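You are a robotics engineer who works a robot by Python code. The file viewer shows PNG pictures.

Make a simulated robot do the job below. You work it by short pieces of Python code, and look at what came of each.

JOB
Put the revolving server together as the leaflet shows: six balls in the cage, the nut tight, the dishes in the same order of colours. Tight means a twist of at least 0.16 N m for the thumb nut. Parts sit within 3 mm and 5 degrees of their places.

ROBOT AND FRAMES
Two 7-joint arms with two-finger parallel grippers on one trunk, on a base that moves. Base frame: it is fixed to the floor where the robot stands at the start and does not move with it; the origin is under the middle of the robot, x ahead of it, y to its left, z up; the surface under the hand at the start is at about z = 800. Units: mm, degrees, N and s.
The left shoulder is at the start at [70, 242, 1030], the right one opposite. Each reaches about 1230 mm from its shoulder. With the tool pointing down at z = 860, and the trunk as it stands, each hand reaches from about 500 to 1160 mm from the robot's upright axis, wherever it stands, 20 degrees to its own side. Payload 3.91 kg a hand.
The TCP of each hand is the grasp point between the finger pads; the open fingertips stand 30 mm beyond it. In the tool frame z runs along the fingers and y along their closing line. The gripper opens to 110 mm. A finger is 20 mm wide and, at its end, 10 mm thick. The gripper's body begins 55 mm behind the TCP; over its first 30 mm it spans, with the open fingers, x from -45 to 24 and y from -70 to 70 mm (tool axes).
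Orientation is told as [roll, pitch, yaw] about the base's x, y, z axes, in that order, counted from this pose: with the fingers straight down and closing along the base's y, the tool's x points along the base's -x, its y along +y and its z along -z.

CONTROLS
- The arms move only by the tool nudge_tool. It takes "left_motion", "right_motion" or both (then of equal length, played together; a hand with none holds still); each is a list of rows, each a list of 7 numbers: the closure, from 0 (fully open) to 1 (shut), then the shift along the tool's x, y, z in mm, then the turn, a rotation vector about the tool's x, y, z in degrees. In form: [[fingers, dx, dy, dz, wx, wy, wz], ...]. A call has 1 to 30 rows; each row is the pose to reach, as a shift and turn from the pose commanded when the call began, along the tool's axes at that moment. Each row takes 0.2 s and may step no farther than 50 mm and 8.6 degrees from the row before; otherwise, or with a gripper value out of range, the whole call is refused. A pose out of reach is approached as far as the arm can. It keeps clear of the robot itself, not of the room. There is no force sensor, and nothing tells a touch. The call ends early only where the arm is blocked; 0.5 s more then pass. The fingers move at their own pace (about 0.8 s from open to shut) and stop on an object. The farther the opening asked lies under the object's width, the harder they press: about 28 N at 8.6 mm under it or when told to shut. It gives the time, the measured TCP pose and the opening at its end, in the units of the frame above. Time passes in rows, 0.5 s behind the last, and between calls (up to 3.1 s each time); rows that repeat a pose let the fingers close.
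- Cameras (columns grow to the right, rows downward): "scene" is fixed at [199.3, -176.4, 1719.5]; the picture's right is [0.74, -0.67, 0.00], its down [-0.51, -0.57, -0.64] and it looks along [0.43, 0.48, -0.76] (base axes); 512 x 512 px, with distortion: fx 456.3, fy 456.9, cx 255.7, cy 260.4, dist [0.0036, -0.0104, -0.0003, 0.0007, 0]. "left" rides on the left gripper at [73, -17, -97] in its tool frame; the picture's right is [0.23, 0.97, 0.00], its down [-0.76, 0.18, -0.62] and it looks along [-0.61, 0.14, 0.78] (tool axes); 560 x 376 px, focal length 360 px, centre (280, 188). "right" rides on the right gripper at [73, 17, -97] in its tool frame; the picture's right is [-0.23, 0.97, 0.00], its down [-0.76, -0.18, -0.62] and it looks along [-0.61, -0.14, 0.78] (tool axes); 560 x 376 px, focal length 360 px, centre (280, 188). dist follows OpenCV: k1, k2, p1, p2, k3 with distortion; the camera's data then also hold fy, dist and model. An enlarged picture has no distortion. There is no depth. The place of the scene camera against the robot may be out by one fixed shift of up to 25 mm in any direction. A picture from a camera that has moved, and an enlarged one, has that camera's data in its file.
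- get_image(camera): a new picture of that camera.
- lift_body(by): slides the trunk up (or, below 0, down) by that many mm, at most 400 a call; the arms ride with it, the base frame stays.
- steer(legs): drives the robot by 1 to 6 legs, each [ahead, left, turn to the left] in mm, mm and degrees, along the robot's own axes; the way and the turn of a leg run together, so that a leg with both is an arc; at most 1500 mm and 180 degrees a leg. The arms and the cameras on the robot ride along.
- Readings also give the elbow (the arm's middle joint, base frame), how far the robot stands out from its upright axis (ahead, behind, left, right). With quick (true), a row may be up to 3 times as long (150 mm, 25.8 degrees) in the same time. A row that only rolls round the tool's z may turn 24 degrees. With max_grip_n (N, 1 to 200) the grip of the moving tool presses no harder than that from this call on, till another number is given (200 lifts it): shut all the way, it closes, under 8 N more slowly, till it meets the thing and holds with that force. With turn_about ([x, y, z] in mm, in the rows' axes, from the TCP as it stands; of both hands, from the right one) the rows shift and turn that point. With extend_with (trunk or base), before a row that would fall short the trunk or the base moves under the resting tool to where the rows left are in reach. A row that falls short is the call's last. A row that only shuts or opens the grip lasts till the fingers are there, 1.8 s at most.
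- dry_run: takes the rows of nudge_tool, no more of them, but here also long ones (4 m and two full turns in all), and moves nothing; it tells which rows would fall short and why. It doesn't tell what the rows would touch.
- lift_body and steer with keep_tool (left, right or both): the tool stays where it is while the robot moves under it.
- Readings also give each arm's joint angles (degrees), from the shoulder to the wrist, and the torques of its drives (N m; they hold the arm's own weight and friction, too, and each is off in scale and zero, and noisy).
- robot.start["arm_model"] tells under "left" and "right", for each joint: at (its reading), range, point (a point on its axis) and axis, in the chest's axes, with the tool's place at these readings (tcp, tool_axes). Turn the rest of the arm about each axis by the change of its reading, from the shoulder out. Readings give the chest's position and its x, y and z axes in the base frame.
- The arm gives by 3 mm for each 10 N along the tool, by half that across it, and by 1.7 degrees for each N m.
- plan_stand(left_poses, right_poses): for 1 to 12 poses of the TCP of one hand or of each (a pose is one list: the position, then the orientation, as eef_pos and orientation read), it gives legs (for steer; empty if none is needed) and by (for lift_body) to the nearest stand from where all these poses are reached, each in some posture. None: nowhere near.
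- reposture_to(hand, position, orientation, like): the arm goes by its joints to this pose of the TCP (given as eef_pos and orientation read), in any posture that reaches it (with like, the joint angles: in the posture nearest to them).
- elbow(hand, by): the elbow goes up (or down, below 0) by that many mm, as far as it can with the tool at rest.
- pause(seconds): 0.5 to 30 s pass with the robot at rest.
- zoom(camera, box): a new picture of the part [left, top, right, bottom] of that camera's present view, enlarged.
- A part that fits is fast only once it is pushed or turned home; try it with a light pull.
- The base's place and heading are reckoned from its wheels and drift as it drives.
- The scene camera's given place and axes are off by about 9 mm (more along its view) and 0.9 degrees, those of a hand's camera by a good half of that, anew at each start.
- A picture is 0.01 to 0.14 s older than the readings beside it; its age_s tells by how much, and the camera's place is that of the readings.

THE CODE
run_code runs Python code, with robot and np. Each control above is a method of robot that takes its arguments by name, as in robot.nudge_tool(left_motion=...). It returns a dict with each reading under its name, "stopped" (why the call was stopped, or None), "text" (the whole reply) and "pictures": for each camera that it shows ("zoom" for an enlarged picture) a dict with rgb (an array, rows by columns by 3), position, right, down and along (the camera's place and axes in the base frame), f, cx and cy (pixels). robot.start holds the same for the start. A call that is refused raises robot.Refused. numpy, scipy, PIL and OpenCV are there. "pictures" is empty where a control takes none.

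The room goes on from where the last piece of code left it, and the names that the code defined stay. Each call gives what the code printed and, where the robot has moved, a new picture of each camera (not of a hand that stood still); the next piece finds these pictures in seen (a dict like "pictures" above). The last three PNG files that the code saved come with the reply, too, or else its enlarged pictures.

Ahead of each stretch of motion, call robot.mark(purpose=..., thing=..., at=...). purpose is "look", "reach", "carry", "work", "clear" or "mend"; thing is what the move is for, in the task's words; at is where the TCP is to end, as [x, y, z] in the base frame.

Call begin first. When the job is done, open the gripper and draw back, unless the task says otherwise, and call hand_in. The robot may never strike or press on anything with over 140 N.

Request:
begin()

```text
The code runs in /workdir/runs/start0.
time_s: 0.0
left_eef_pos: [511.5, 527.9, 1135.7]
left_orientation: [0.0, -0.1, 0.0]
left_grip_width: 110.0
left_joint angles: [13.7, 113.8, 7.1, 118.3, 120.5, -96.5, 28.7]
left_joint torques: [14.36, 26.35, 16.88, -10.73, -0.16, 0.95, -0.09]
left_elbow: [52.5, 733.0, 1254.8]
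right_eef_pos: [739.0, -21.4, 1058.2]
right_orientation: [-0.1, 0.1, 0.0]
right_grip_width: 109.8
right_joint angles: [90.2, 26.3, -65.5, 99.4, -85.9, 114.0, -106.1]
right_joint torques: [53.11, -3.41, 19.98, -0.17, 0.54, -0.87, 0.32]
right_elbow: [569.3, -452.4, 1047.7]
trunk travel left (down, up): [-475.0, 465.0]
robot x, y, heading: [1.2, 0.7, 0.2]
stands out: [796.0, 270.0, 836.0, 539.0]
chest position: [8.6, 3.3, 1030.8]
chest axes: [[1.0, 0.0, -0.0076], [0.0, 1.0, -0.0031], [0.0076, 0.0031, 1.0]]
at 0 s; pictures: scene, right, left
```

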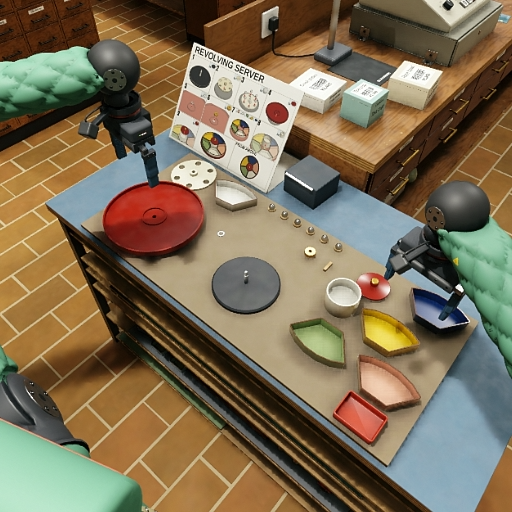

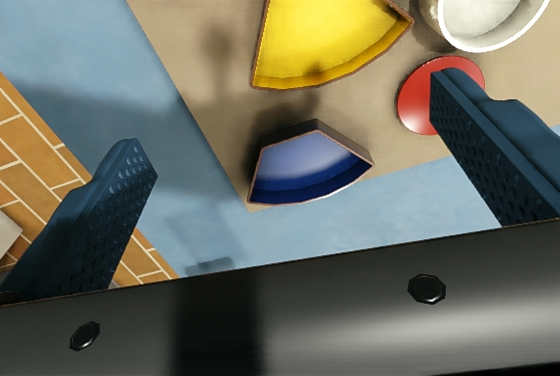

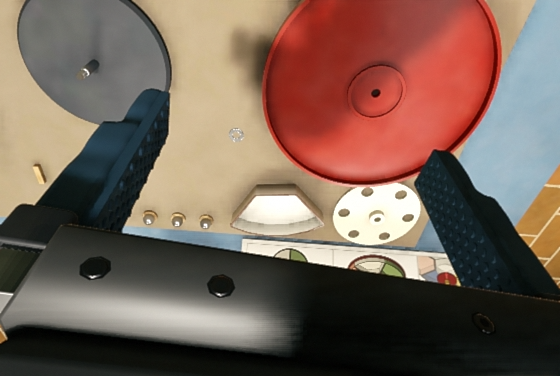

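```python
from PIL import Image
import json
def sv(p,name): Image.fromarray(p['rgb']).save(name)
r=robot.zoom(camera='scene',box=[165,35,315,195]); z=r['pictures']['zoom']; print(z['rgb'].shape, {k:v for k,v in z.items() if k!='rgb'})
print(r['text'])
print(robot.start.keys())
print(robot.start['arm_model'])
for k,v in robot.start['pictures'].items(): print(k,{a:b for a,b in v.items() if a!='rgb'})
```

```text
(512, 512, 3) {'position': array([ 199.3, -176.4, 1719.5]), 'right': array([ 0.7431, -0.6692,  0.    ]), 'down': array([-0.5117, -0.5682, -0.6444]), 'along': array([ 0.4313,  0.4788, -0.7647]), 'f': 1462.9, 'cx': 306.5, 'cy': 721.3, 'age_s': 0.054}
3.21 times; it has an f, cx and cy of its own
dict_keys(['stopped', 'text', 'time_s', 'left_eef_pos', 'left_orientation', 'left_grip_width', 'left_joint angles', 'left_joint torques', 'left_elbow', 'right_eef_pos', 'right_orientation', 'right_grip_width', 'right_joint angles', 'right_joint torques', 'right_elbow', 'trunk travel left (down, up)', 'robot x, y, heading', 'stands out', 'chest position', 'chest axes', 'pictures', 'arm_model'])
{'left': {'at': [13.66, 113.84, 7.15, 118.27, 120.54, -96.49, 28.66], 'range': [[-66.0, 170.0], [-23.0, 147.0], [-147.0, 147.0], [2.0, 144.0], [-164.0, 164.0], [-115.0, 115.0], [-172.0, 172.0]], 'point': [[62.1, 152.7, 1.7], [62.1, 239.3, 2.0], [46.2, 387.5, 66.0], [43.6, 731.4, 228.5], [195.7, 684.0, 267.3], [491.0, 521.8, 309.0], [491.8, 522.1, 254.0]], 'axis': [[0.0, -1.0, -0.0031], [0.9699, -0.0007, 0.2436], [0.0985, -0.9135, -0.3948], [0.3418, 0.4037, -0.8487], [-0.8698, 0.4779, -0.123], [-0.4802, -0.8771, -0.0119], [-0.0145, -0.0056, 0.9999]], 'slides': [False, False, False, False, False, False, False], 'tcp': [493.7, 522.9, 119.1], 'tool_axes': [[-0.9999, 0.0008, -0.0145], [0.0007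, 1.0, 0.0056], [0.0145, 0.0056, -0.9999]]}, 'right': {'at': [90.18, 26.27, -65.53, 99.36, -85.95, 113.96, -106.07], 'range': [[-66.0, 170.0], [-23.0, 147.0], [-147.0, 147.0], [2.0, 144.0], [-164.0, 164.0], [-115.0, 115.0], [-172.0, 172.0]], 'point': [[62.1, -159.1, 0.7], [62.1, -245.7, 0.4], [207.6, -317.5, 1.8], [561.9, -454.8, 20.6], [636.6, -326.1, 89.6], [720.5, -28.7, 230.1], [721.3, -28.5, 175.1]], 'axis': [[0.0, -1.0, -0.0031], [0.0108, 0.0031, -0.9999], [0.8967, -0.4425, 0.0083], [-0.1931, -0.3742, 0.907], [0.2471, 0.8761, 0.4141], [-0.9608, 0.2769, -0.0124], [0.0143, 0.005, -0.9999]], 'slides': [False, False, False, False, False, False, False], 'tcp': [723.2, -27.8, 40.1], 'tool_axes': [[-0.9999, 0.0001, -0.0143], [0.0001, 1.0, 0.005], [0.0143, 0.005, -0.9999]]}}
scene {'position': array([ 199.3, -176.4, 1719.5]), 'right': array([ 0.7431, -0.6692,  0.    ]), 'down': array([-0.5117, -0.5682, -0.6444]), 'along': array([ 0.4313,  0.4788, -0.7647]), 'f': 456.3, 'cx': 255.7, 'cy': 260.4, 'fy': 456.9, 'dist': array([ 0.0036, -0.0104, -0.0003,  0.0007,  0.    ]), 'model': 'radial', 'age_s': 0.054}
right {'position': array([ 665.7,   -3.9, 1153.9]), 'right': array([0.2273, 0.9738, 0.0013]), 'down': array([ 0.762 , -0.1787,  0.6225]), 'along': array([ 0.6065, -0.1405, -0.7826]), 'f': 359.8, 'cx': 280.0, 'cy': 188.0, 'age_s': 0.03}
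left {'position': array([ 438.4,  514.3, 1235.8]), 'right': array([-2.252e-01,  9.743e-01,  8.000e-04]), 'down': array([0.7631, 0.1759, 0.6218]), 'along': array([ 0.6057,  0.1406, -0.7831]), 'f': 359.8, 'cx': 280.0, 'cy': 188.0, 'age_s': 0.027}
at 0 s; pictures: 002_zoom.png
```

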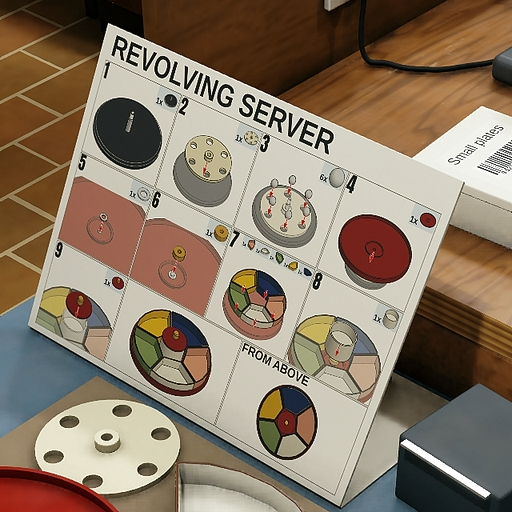

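```python
def zoom(cam,box,name=None,scale=1):
    r=robot.zoom(camera=cam,box=[int(b) for b in box]); z=r['pictures']['zoom']
    if name:
        im=Image.fromarray(z['rgb'])
        if scale!=1: im=im.resize((int(im.width*scale),int(im.height*scale)),Image.LANCZOS)
        im.save(name)
    return z
z1=zoom('scene',[180,45,260,125],'a.png',2)
z2=zoom('scene',[225,75,305,155],'b.png',2)
z3=zoom('scene',[190,110,275,195],'c.png',2)
```

```text
at 0 s; pictures: a.png, b.png, c.png
```

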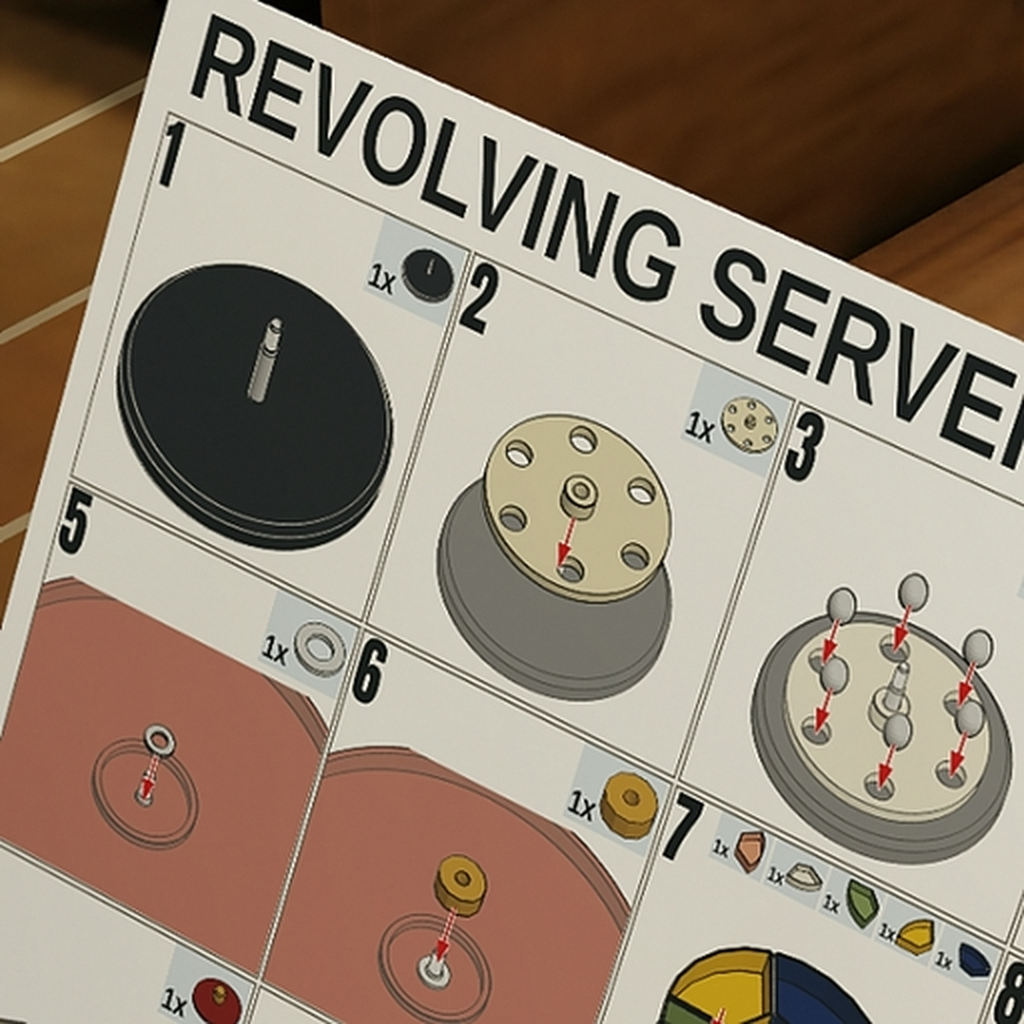

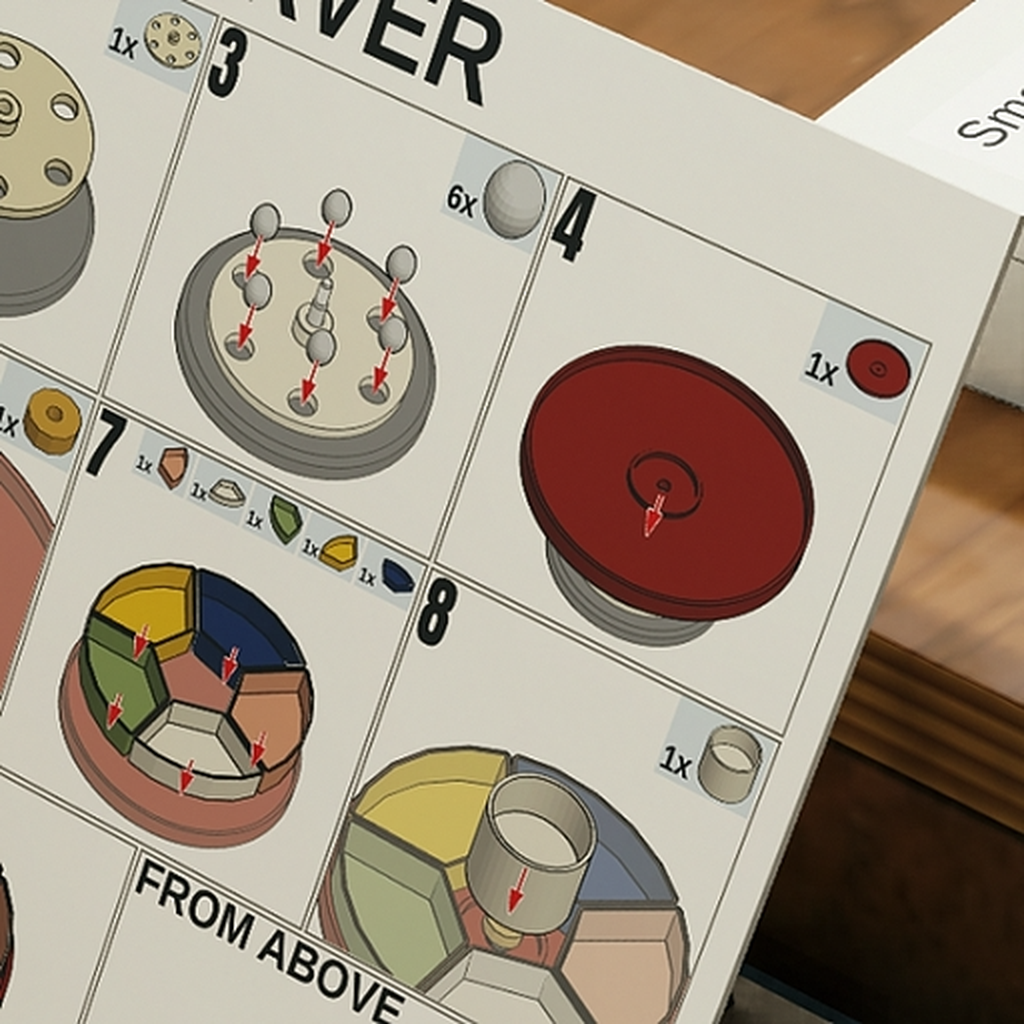

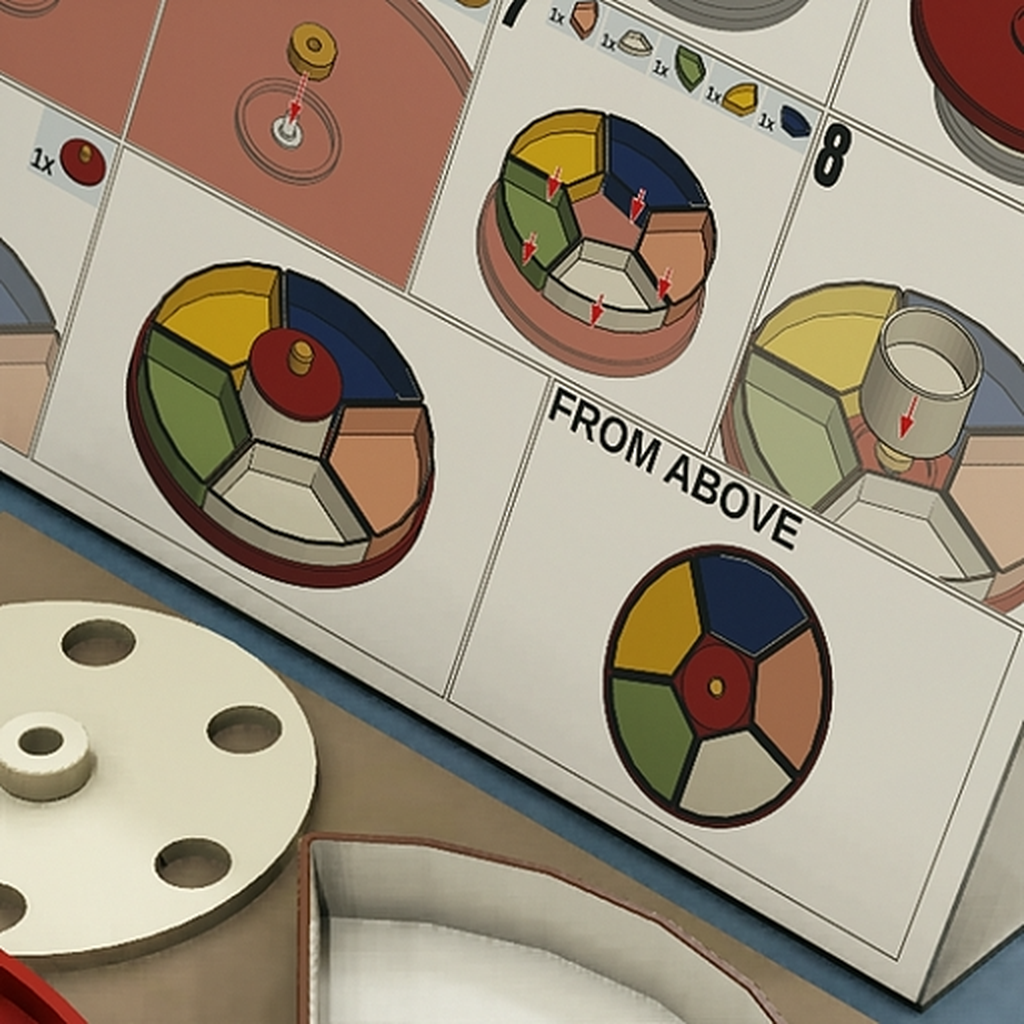

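```python
z4=zoom('scene',[160,95,245,180],'a.png',2)
z5=zoom('scene',[262,195,352,285],'b.png',2)
z6=zoom('scene',[200,235,295,330],'c.png',2)
```

```text
at 0 s; pictures: a.png, b.png, c.png
```

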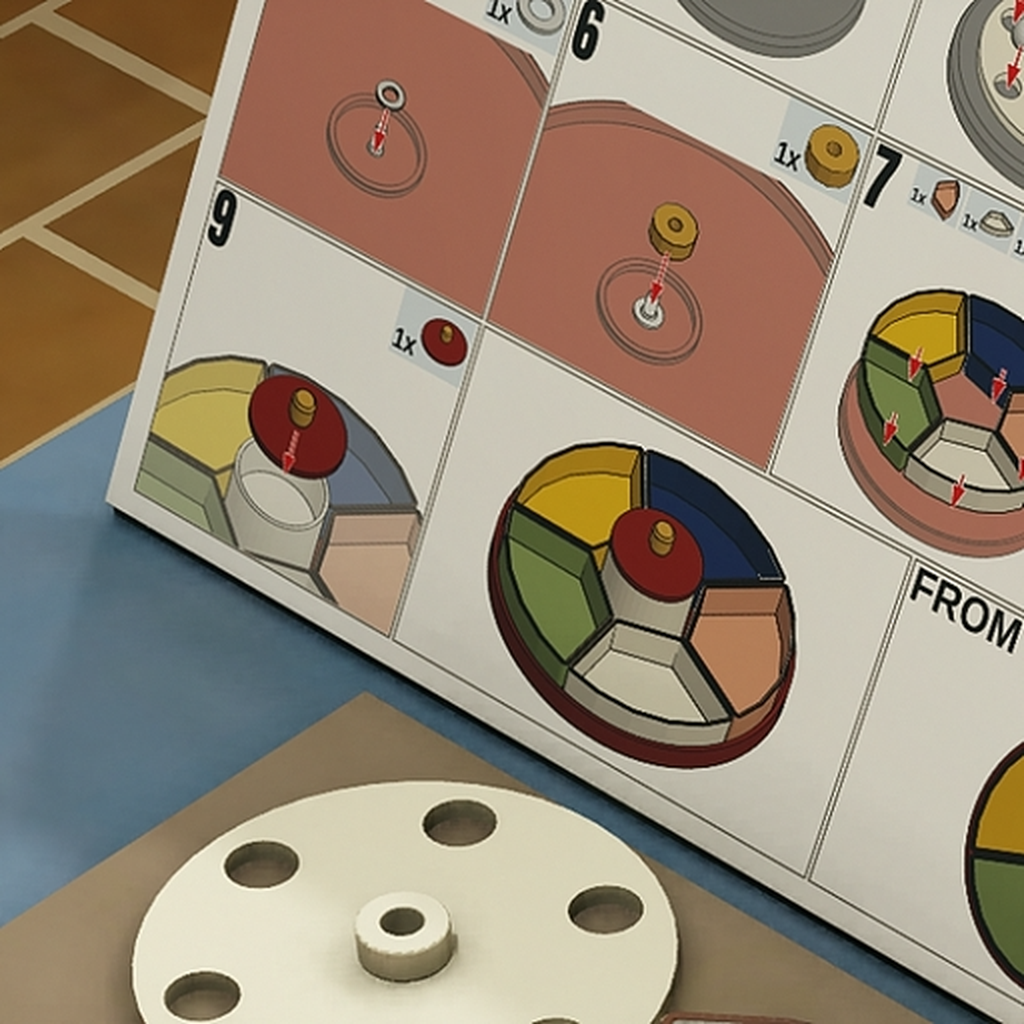

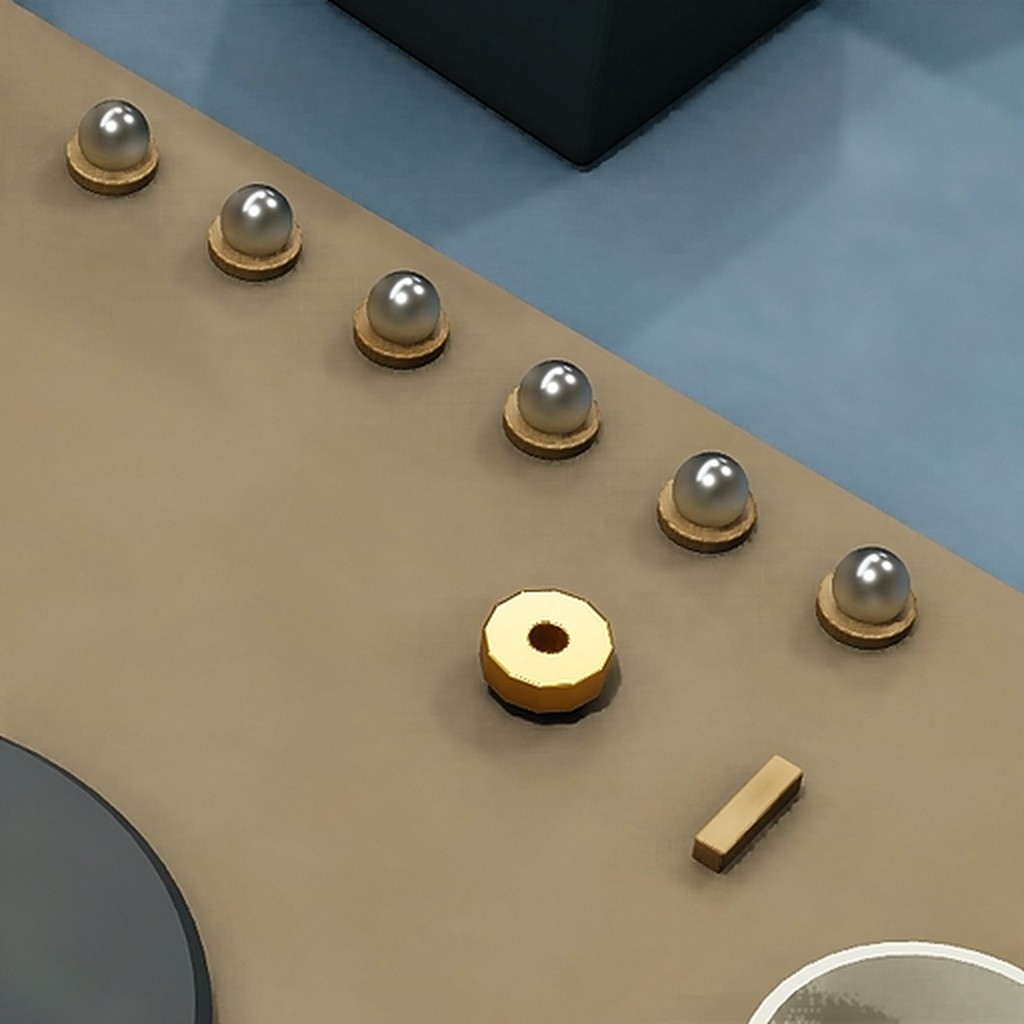

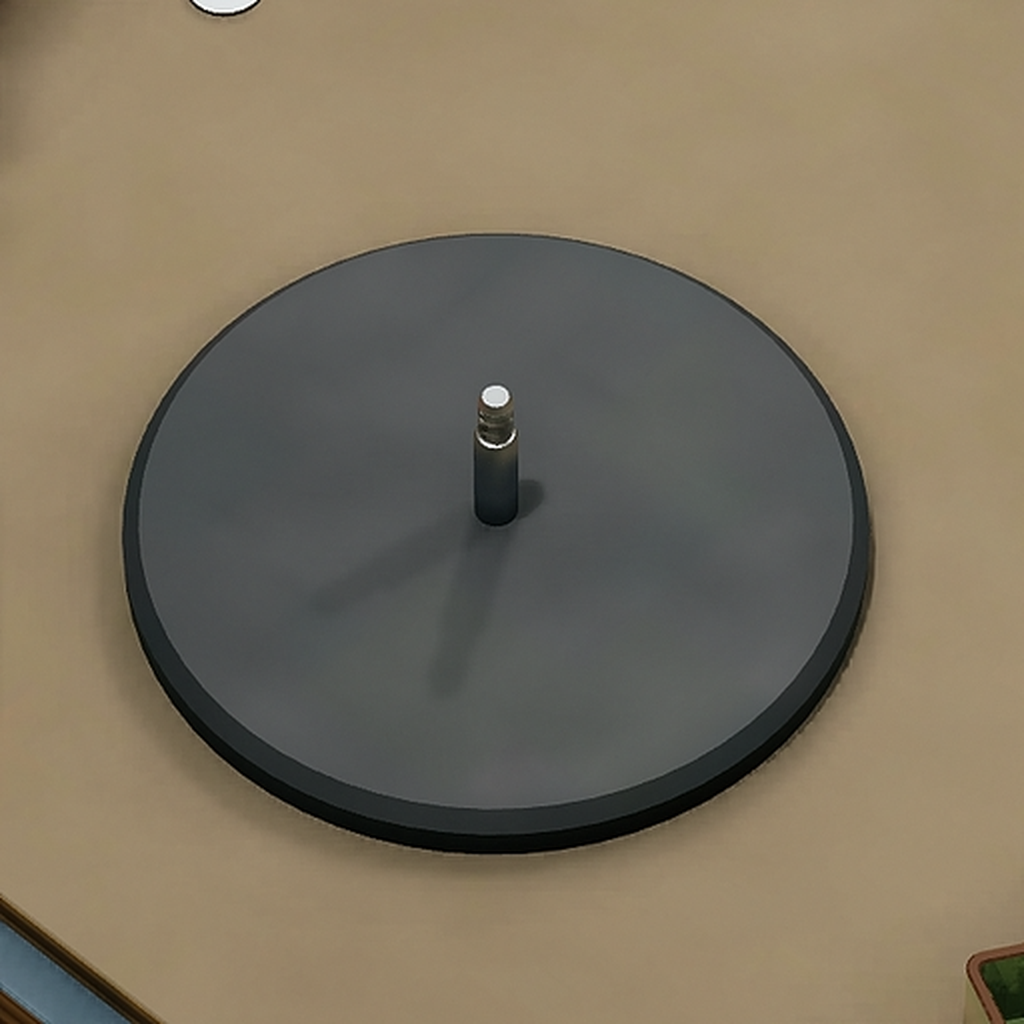

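```python
z7=zoom('scene',[95,145,265,275],'a.png',2)
z8=zoom('scene',[315,255,405,345],'b.png',2)
z9=zoom('scene',[280,270,480,470],'c.png',2)
```

```text
at 0 s; pictures: a.png, b.png, c.png
```

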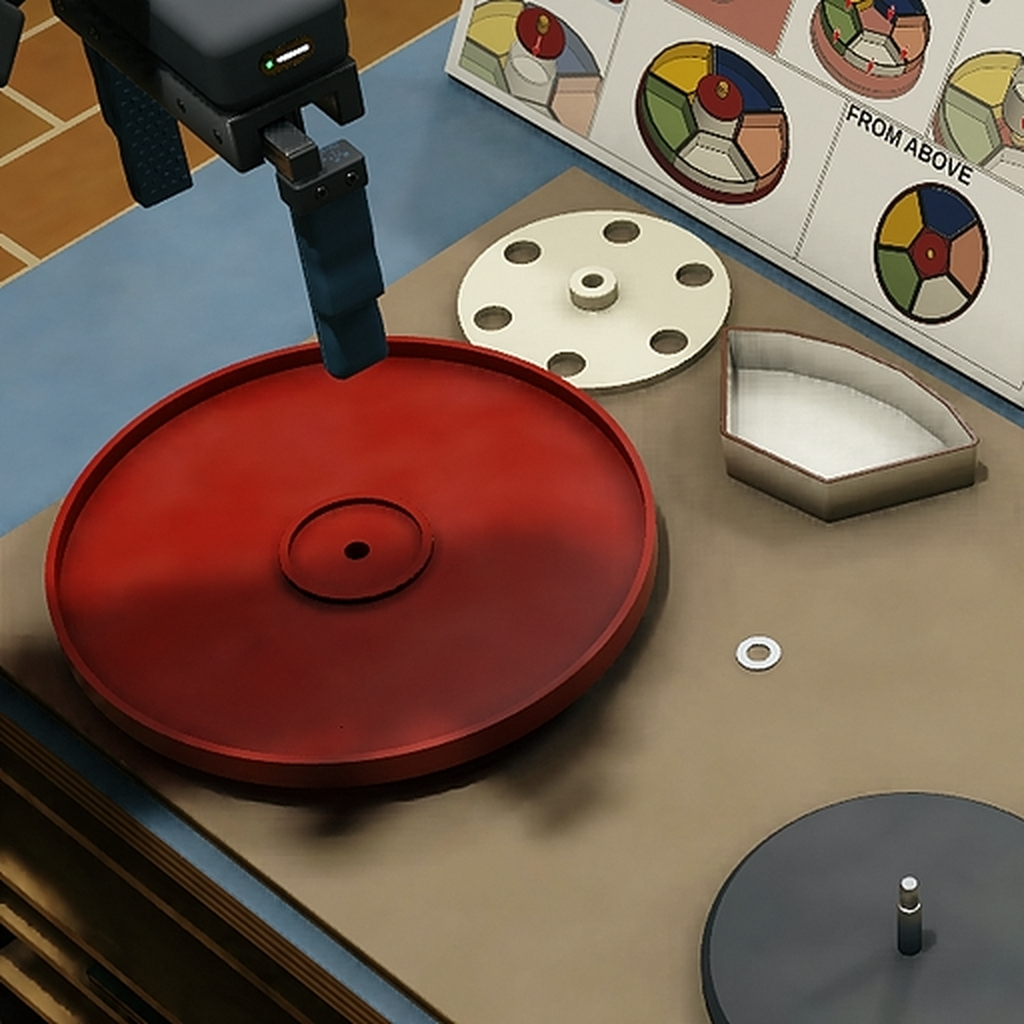

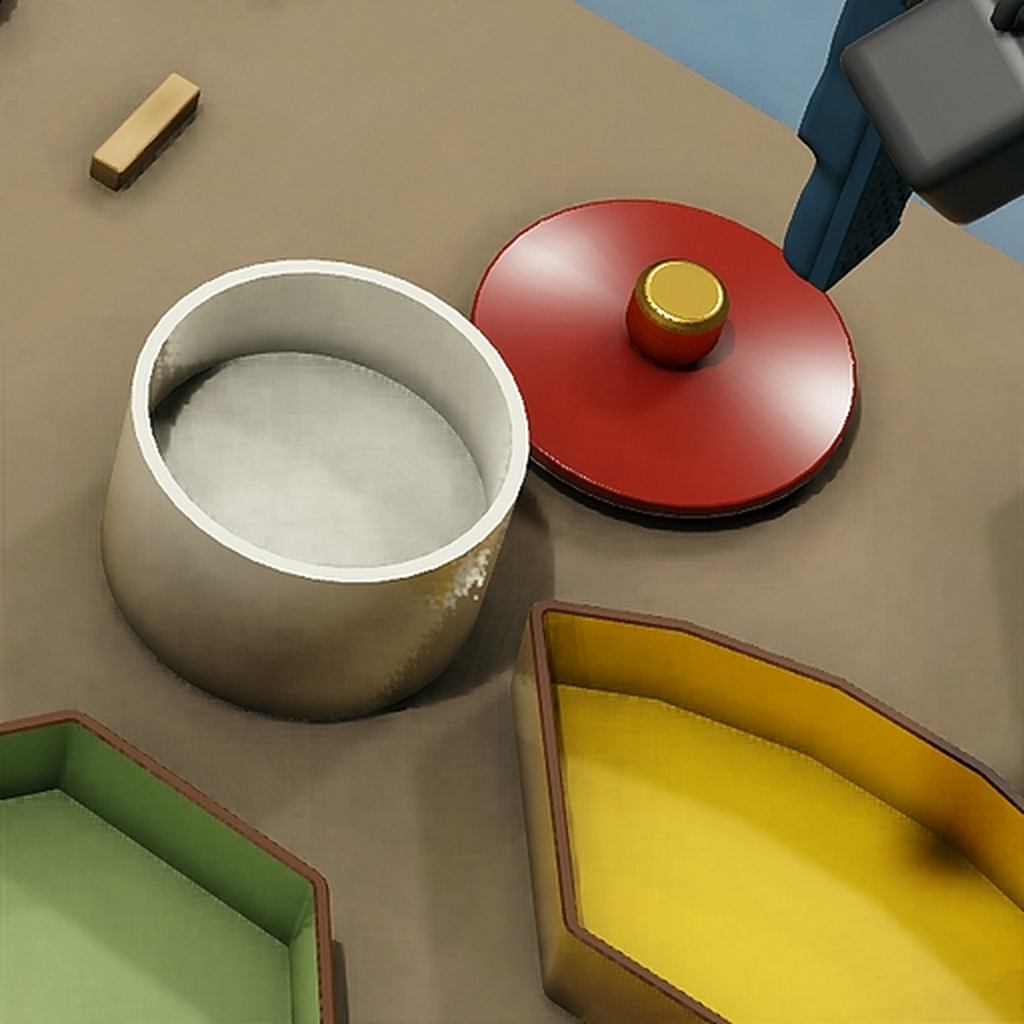

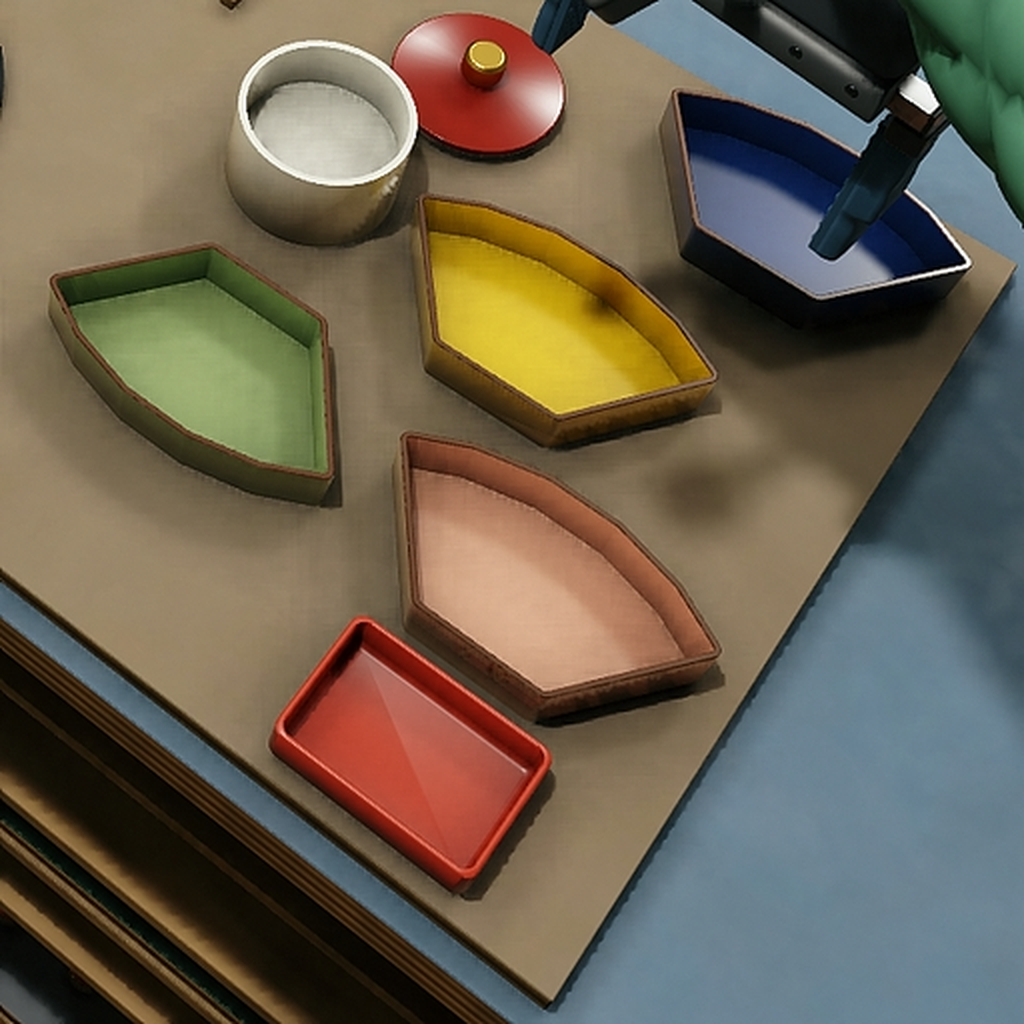

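```python
zw=zoom('scene',[200,213,240,253],'a.png',2)
zn=zoom('scene',[295,232,335,272],'b.png',2)
zl=zoom('left',[130,100,430,260],'c.png',2)
print(zl['rgb'].shape, {k:v for k,v in zl.items() if k!='rgb'})
```

```text
(376, 560, 3) {'position': array([ 438.4,  514.3, 1235.8]), 'right': array([-2.252e-01,  9.743e-01,  8.000e-04]), 'down': array([0.7631, 0.1759, 0.6218]), 'along': array([ 0.6057,  0.1406, -0.7831]), 'f': 671.6, 'cx': 280.0, 'cy': 202.9, 'age_s': 0.027}
at 0 s; pictures: a.png, b.png, c.png
```

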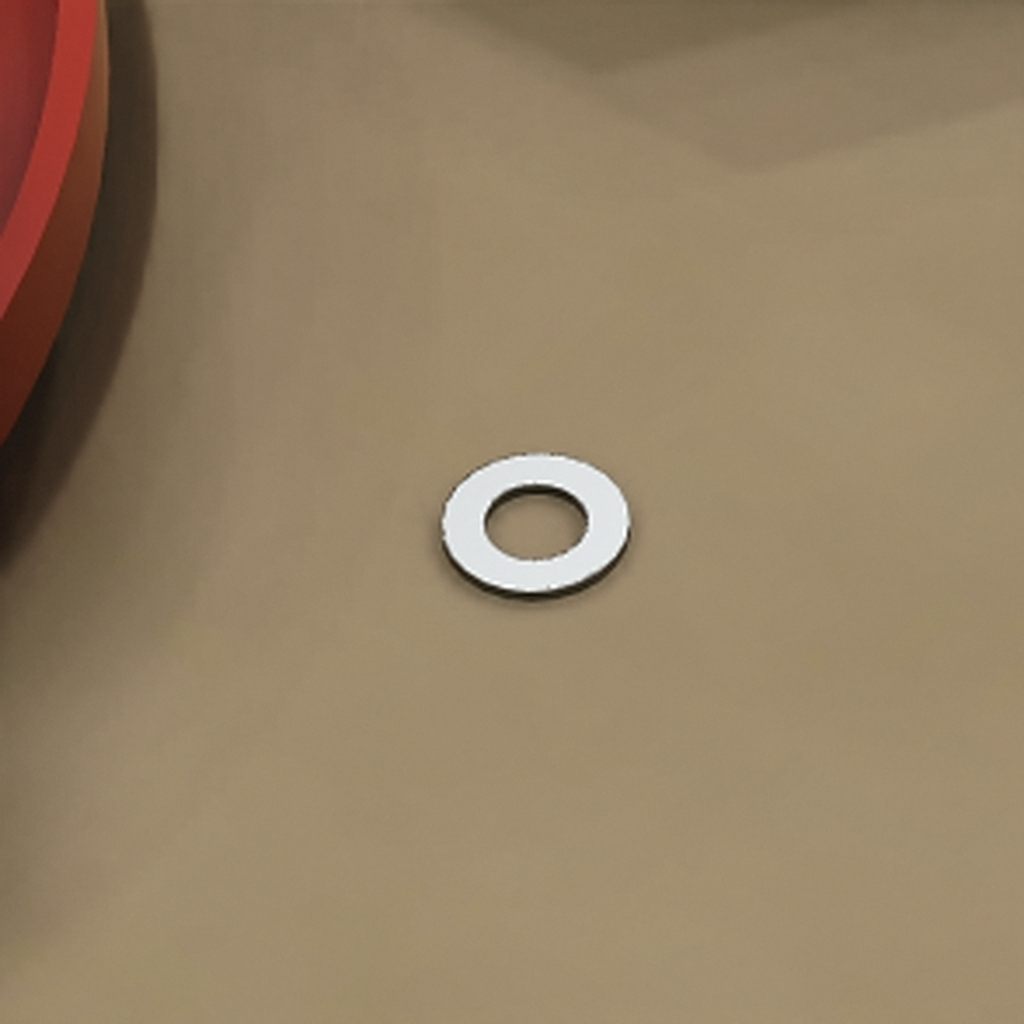

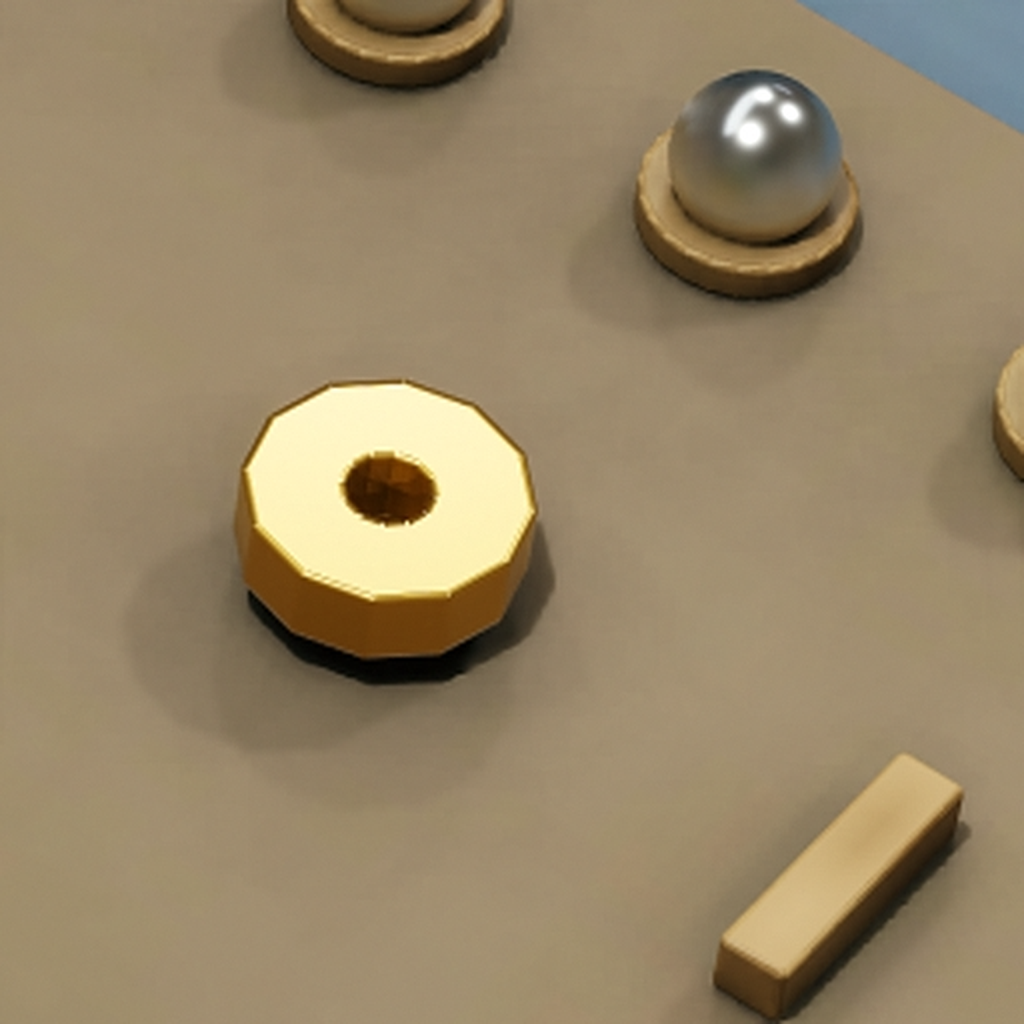

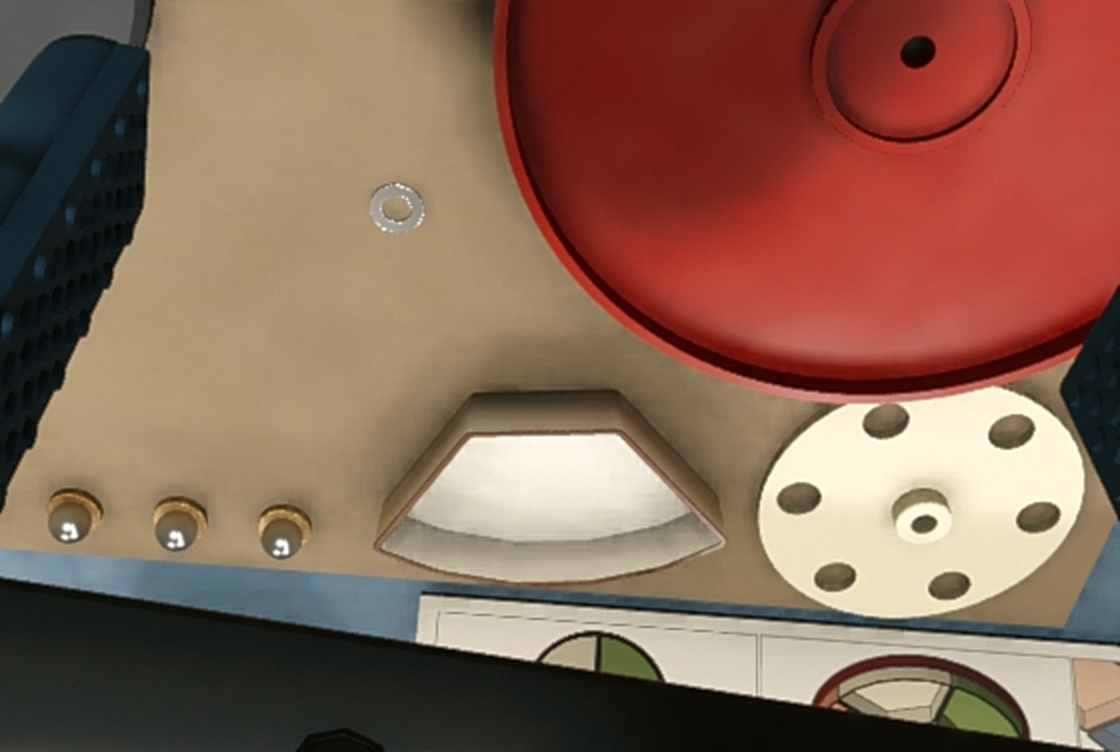

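```python
import cv2
from scipy.spatial.transform import Rotation as Rot
from scipy.optimize import least_squares
from scipy import ndimage as ndi
np.set_printoptions(precision=2,suppress=True,linewidth=160)
def camR(p):
    M=np.array([p['right'],p['down'],p['along']],float).T
    U,_,Vt=np.linalg.svd(M); return U@Vt
def ray(p,u,v):
    d=camR(p)@np.array([(u-p['cx'])/p['f'],(v-p['cy'])/p['f'],1.0]); return np.array(p['position'],float),d/np.linalg.norm(d)
def onz(p,u,v,z):
    o,d=ray(p,u,v); return o+d*(z-o[2])/d[2]
def proj(p,X):
    X=np.atleast_2d(X); q=(X-np.array(p['position']))@camR(p)
    return np.stack([p['cx']+p['f']*q[:,0]/q[:,2],p['cy']+p['f']*q[:,1]/q[:,2]],1)
def tri(obs):
    A=np.zeros((3,3));b=np.zeros(3);rs=[]
    for p,u,v in obs:
        o,d=ray(p,u,v);M=np.eye(3)-np.outer(d,d);A+=M;b+=M@o;rs.append((o,M))
    X=np.linalg.solve(A,b); return X,[round(float(np.linalg.norm(M@(X-o))),2) for o,M in rs]
print('washer',tri([(zw,536/2,522/2),(zl,397/2,207/2)]))
print('tray hole',tri([(z7,357/2,550/2),(zl,917/2,51/2)]))
print('cage hub',tri([(z4,402/2,921/2),(zl,924/2,523/2)]))
print('ball1',tri([(z5,114/2,135/2),(zl,283/2,538/2)]))
print('ball3',tri([(z5,404/2,307/2),(zl,70/2,522/2)]))
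L0=robot.start['pictures']['left'];R0=robot.start['pictures']['right'];S0=robot.start['pictures']['scene']
print('post tip',tri([(z6,495/2,396/2),(L0,83,74)]))
print('mat corner',tri([(z4,364/2,692/2),(zl,1066/2,626/2)]))
print('mat corner R',tri([(z9,1016/2,266/2),(R0,250,212)]))
print('nut',onz(zn,390/2,489/2,812))
za=zoom('left',[10,0,190,130],'a.png',2)
zb=zoom('right',[230,0,560,220],'b.png',2)
zc=zoom('left',[240,0,520,190],'c.png',2)
```

```text
washer (array([689.14, 512.86, 826.76]), [6.61, 6.61])
tray hole (array([577.78, 652.24, 865.48]), [4.53, 4.53])
cage hub (array([774.9 , 743.52, 847.56]), [8.56, 8.56])
ball1 (array([858.76, 491.48, 829.19]), [7.83, 7.83])
ball3 (array([870.91, 402.78, 827.52]), [7.57, 7.57])
post tip (array([629.91, 344.2 , 867.69]), [7.71, 7.71])
mat corner (array([837.72, 844.76, 827.44]), [9.31, 9.31])
mat corner R (array([931.01, -99.62, 852.94]), [4.64, 4.64])
nut [839.83 319.13 812.  ]
at 0 s; pictures: a.png, b.png, c.png
```

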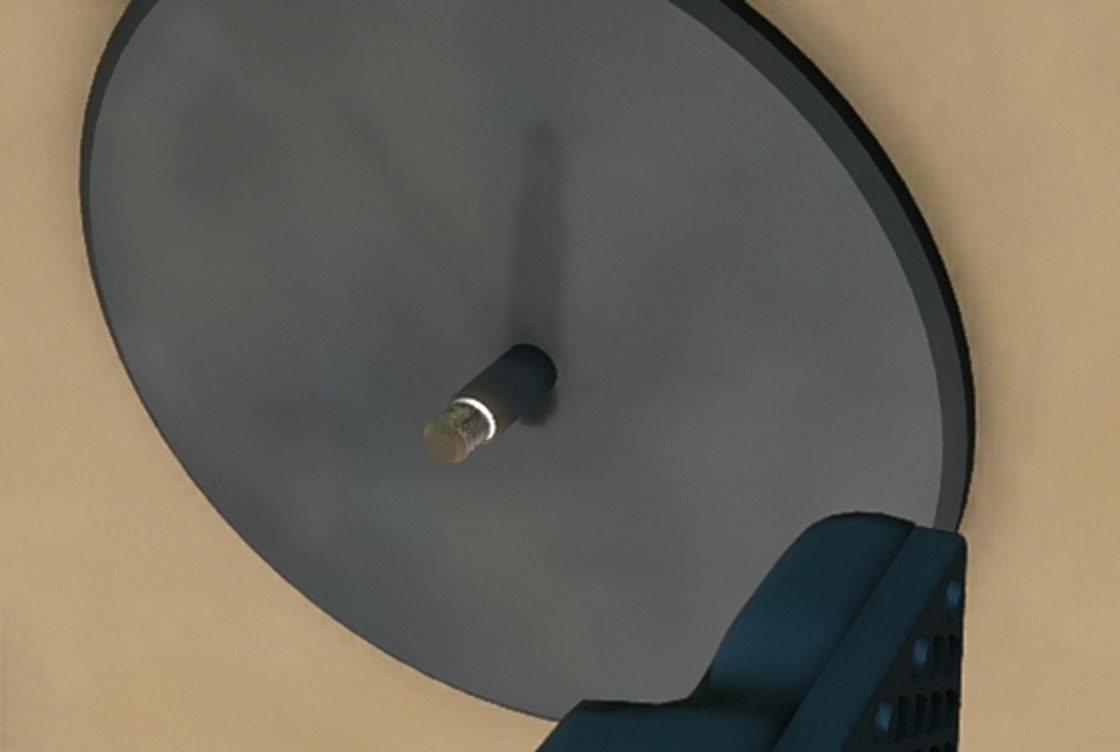

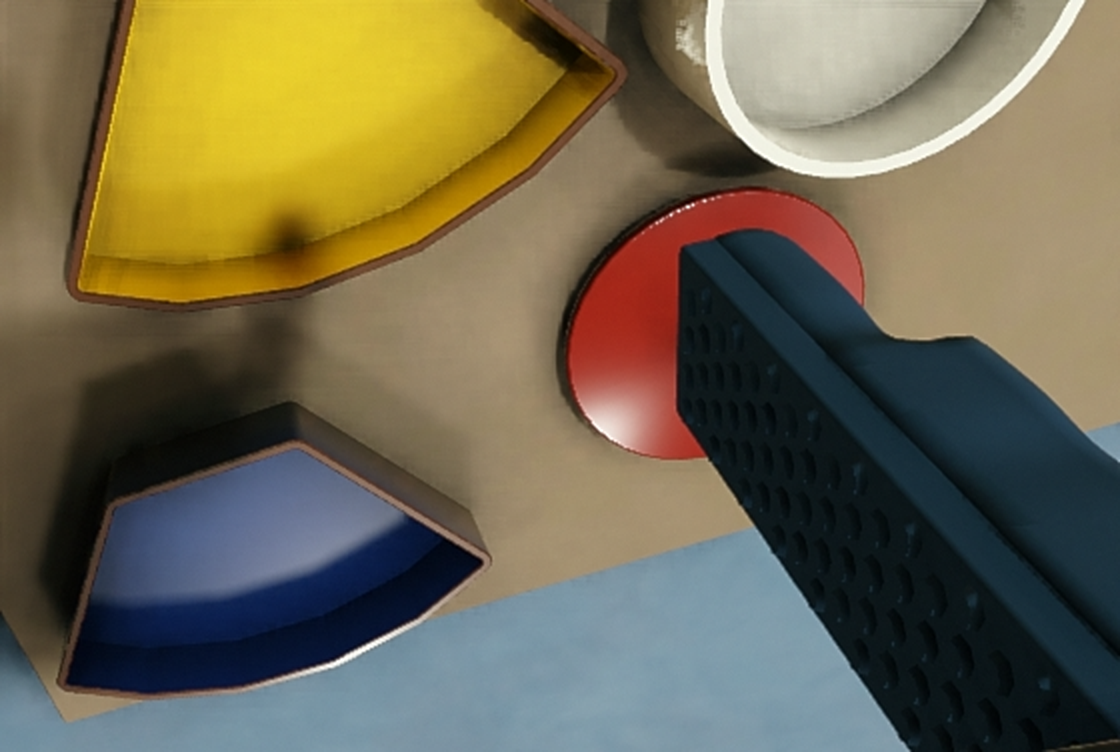

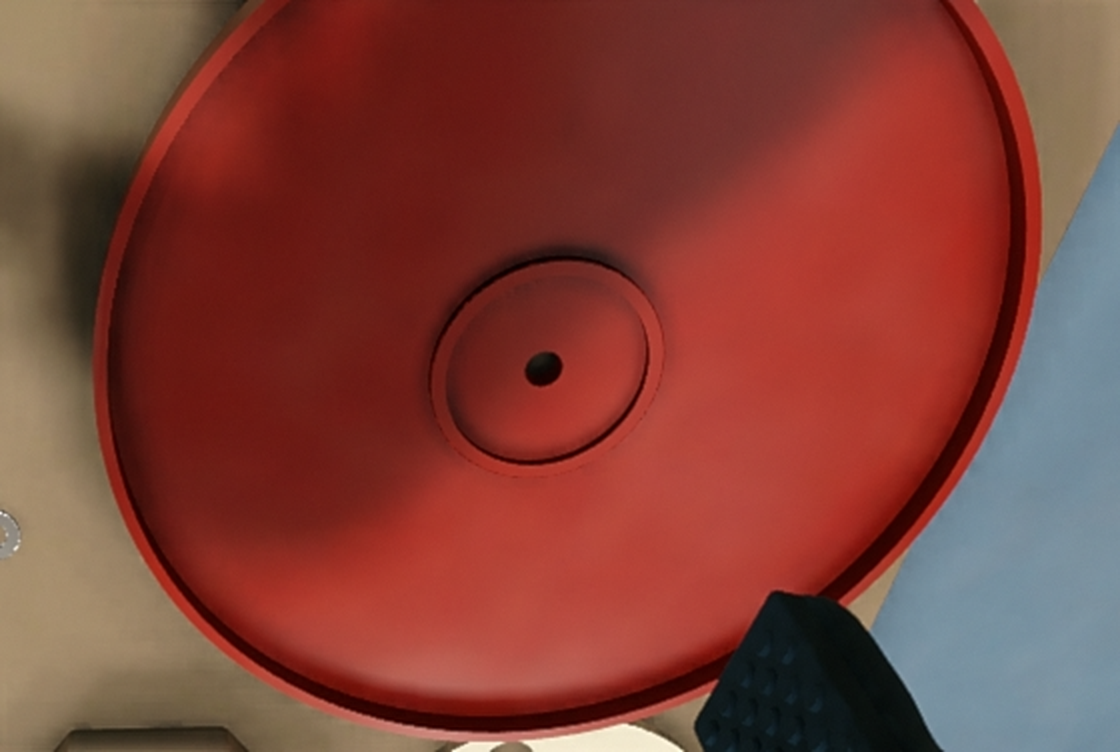

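```python
RD=np.diag([-1.,1.,-1.])
def Rtool(o): return Rot.from_euler('xyz',o,degrees=True).as_matrix()@RD
def ori(R): return Rot.from_matrix(R@RD).as_euler('xyz',degrees=True)
st=robot.start
for h,P in (('left',L0),('right',R0)):
    R=Rtool(st[h+'_orientation']);t=np.array(st[h+'_eef_pos'])
    print(h,'cam in tool',R.T@(P['position']-t)); print((R.T@camR(P)).T.round(4))
    for sy in(-1,1):
        for sx in(-1,1):
            print(sx,sy,proj(P,t+R@np.array([10*sx,55*sy,30])))
zf1=zoom('left',[100,70,200,160],'a.png',2)
zf2=zoom('left',[390,130,490,220],'b.png',2)
print({k:zf1[k] for k in('f','cx','cy')},{k:zf2[k] for k in('f','cx','cy')})
```

```text
left cam in tool [  72.93  -13.6  -100.23]
[[ 0.23  0.97 -0.  ]
 [-0.76  0.18 -0.62]
 [-0.6   0.14  0.78]]
-1 -1 [[134.62 127.27]]
1 -1 [[133.6   80.86]]
-1 1 [[386.71 176.07]]
1 1 [[406.13 138.4 ]]
right cam in tool [ 73.47  17.33 -95.6 ]
[[-0.23  0.97 -0.  ]
 [-0.76 -0.18 -0.62]
 [-0.61 -0.14  0.78]]
-1 -1 [[162.56 183.91]]
1 -1 [[141.7  146.29]]
-1 1 [[418.29 133.96]]
1 1 [[418.63  87.34]]
{'f': 1503.0, 'cx': 823.1, 'cy': 493.0} {'f': 1503.0, 'cx': -388.4, 'cy': 242.3}
at 0 s; pictures: a.png, b.png
```

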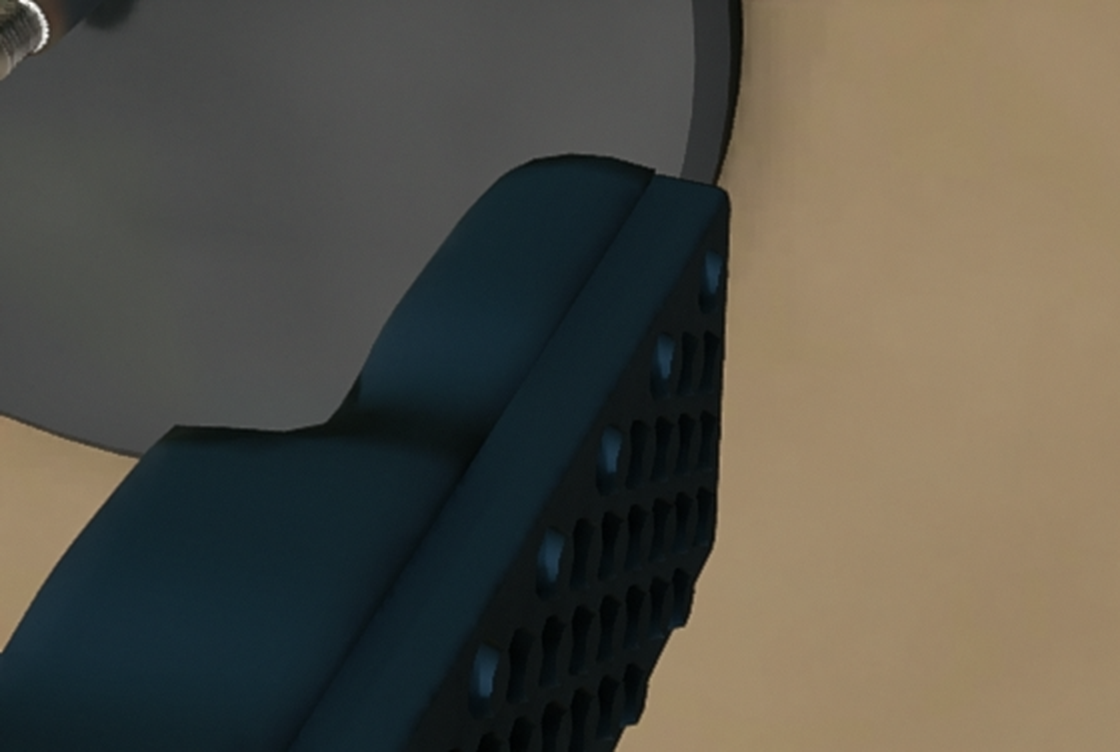

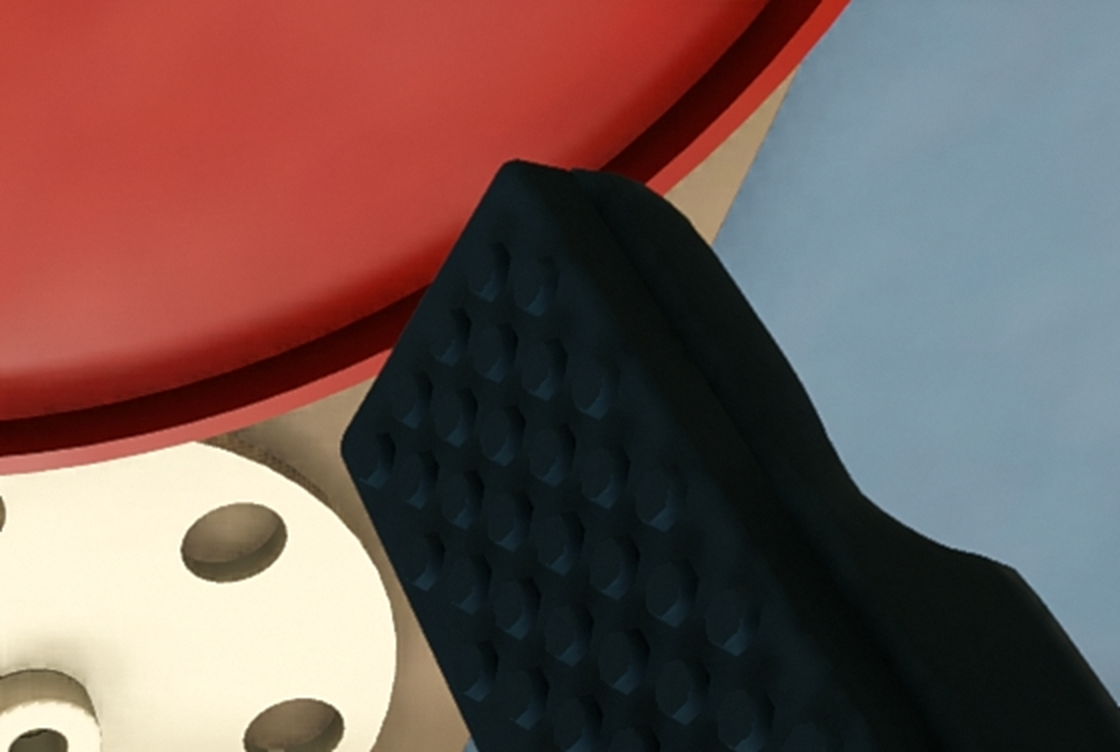

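```python
zs1=zoom('scene',[100,115,185,200],'a.png',2)
zs2=zoom('scene',[375,245,465,335],'b.png',2)
zf3=zoom('right',[385,50,485,140])
zf4=zoom('right',[95,115,195,205])
Image.fromarray(np.vstack([zf3['rgb'],zf4['rgb']])).resize((1120,1504),Image.LANCZOS).save('c.png')
```

```text
at 0 s; pictures: a.png, b.png, c.png
```

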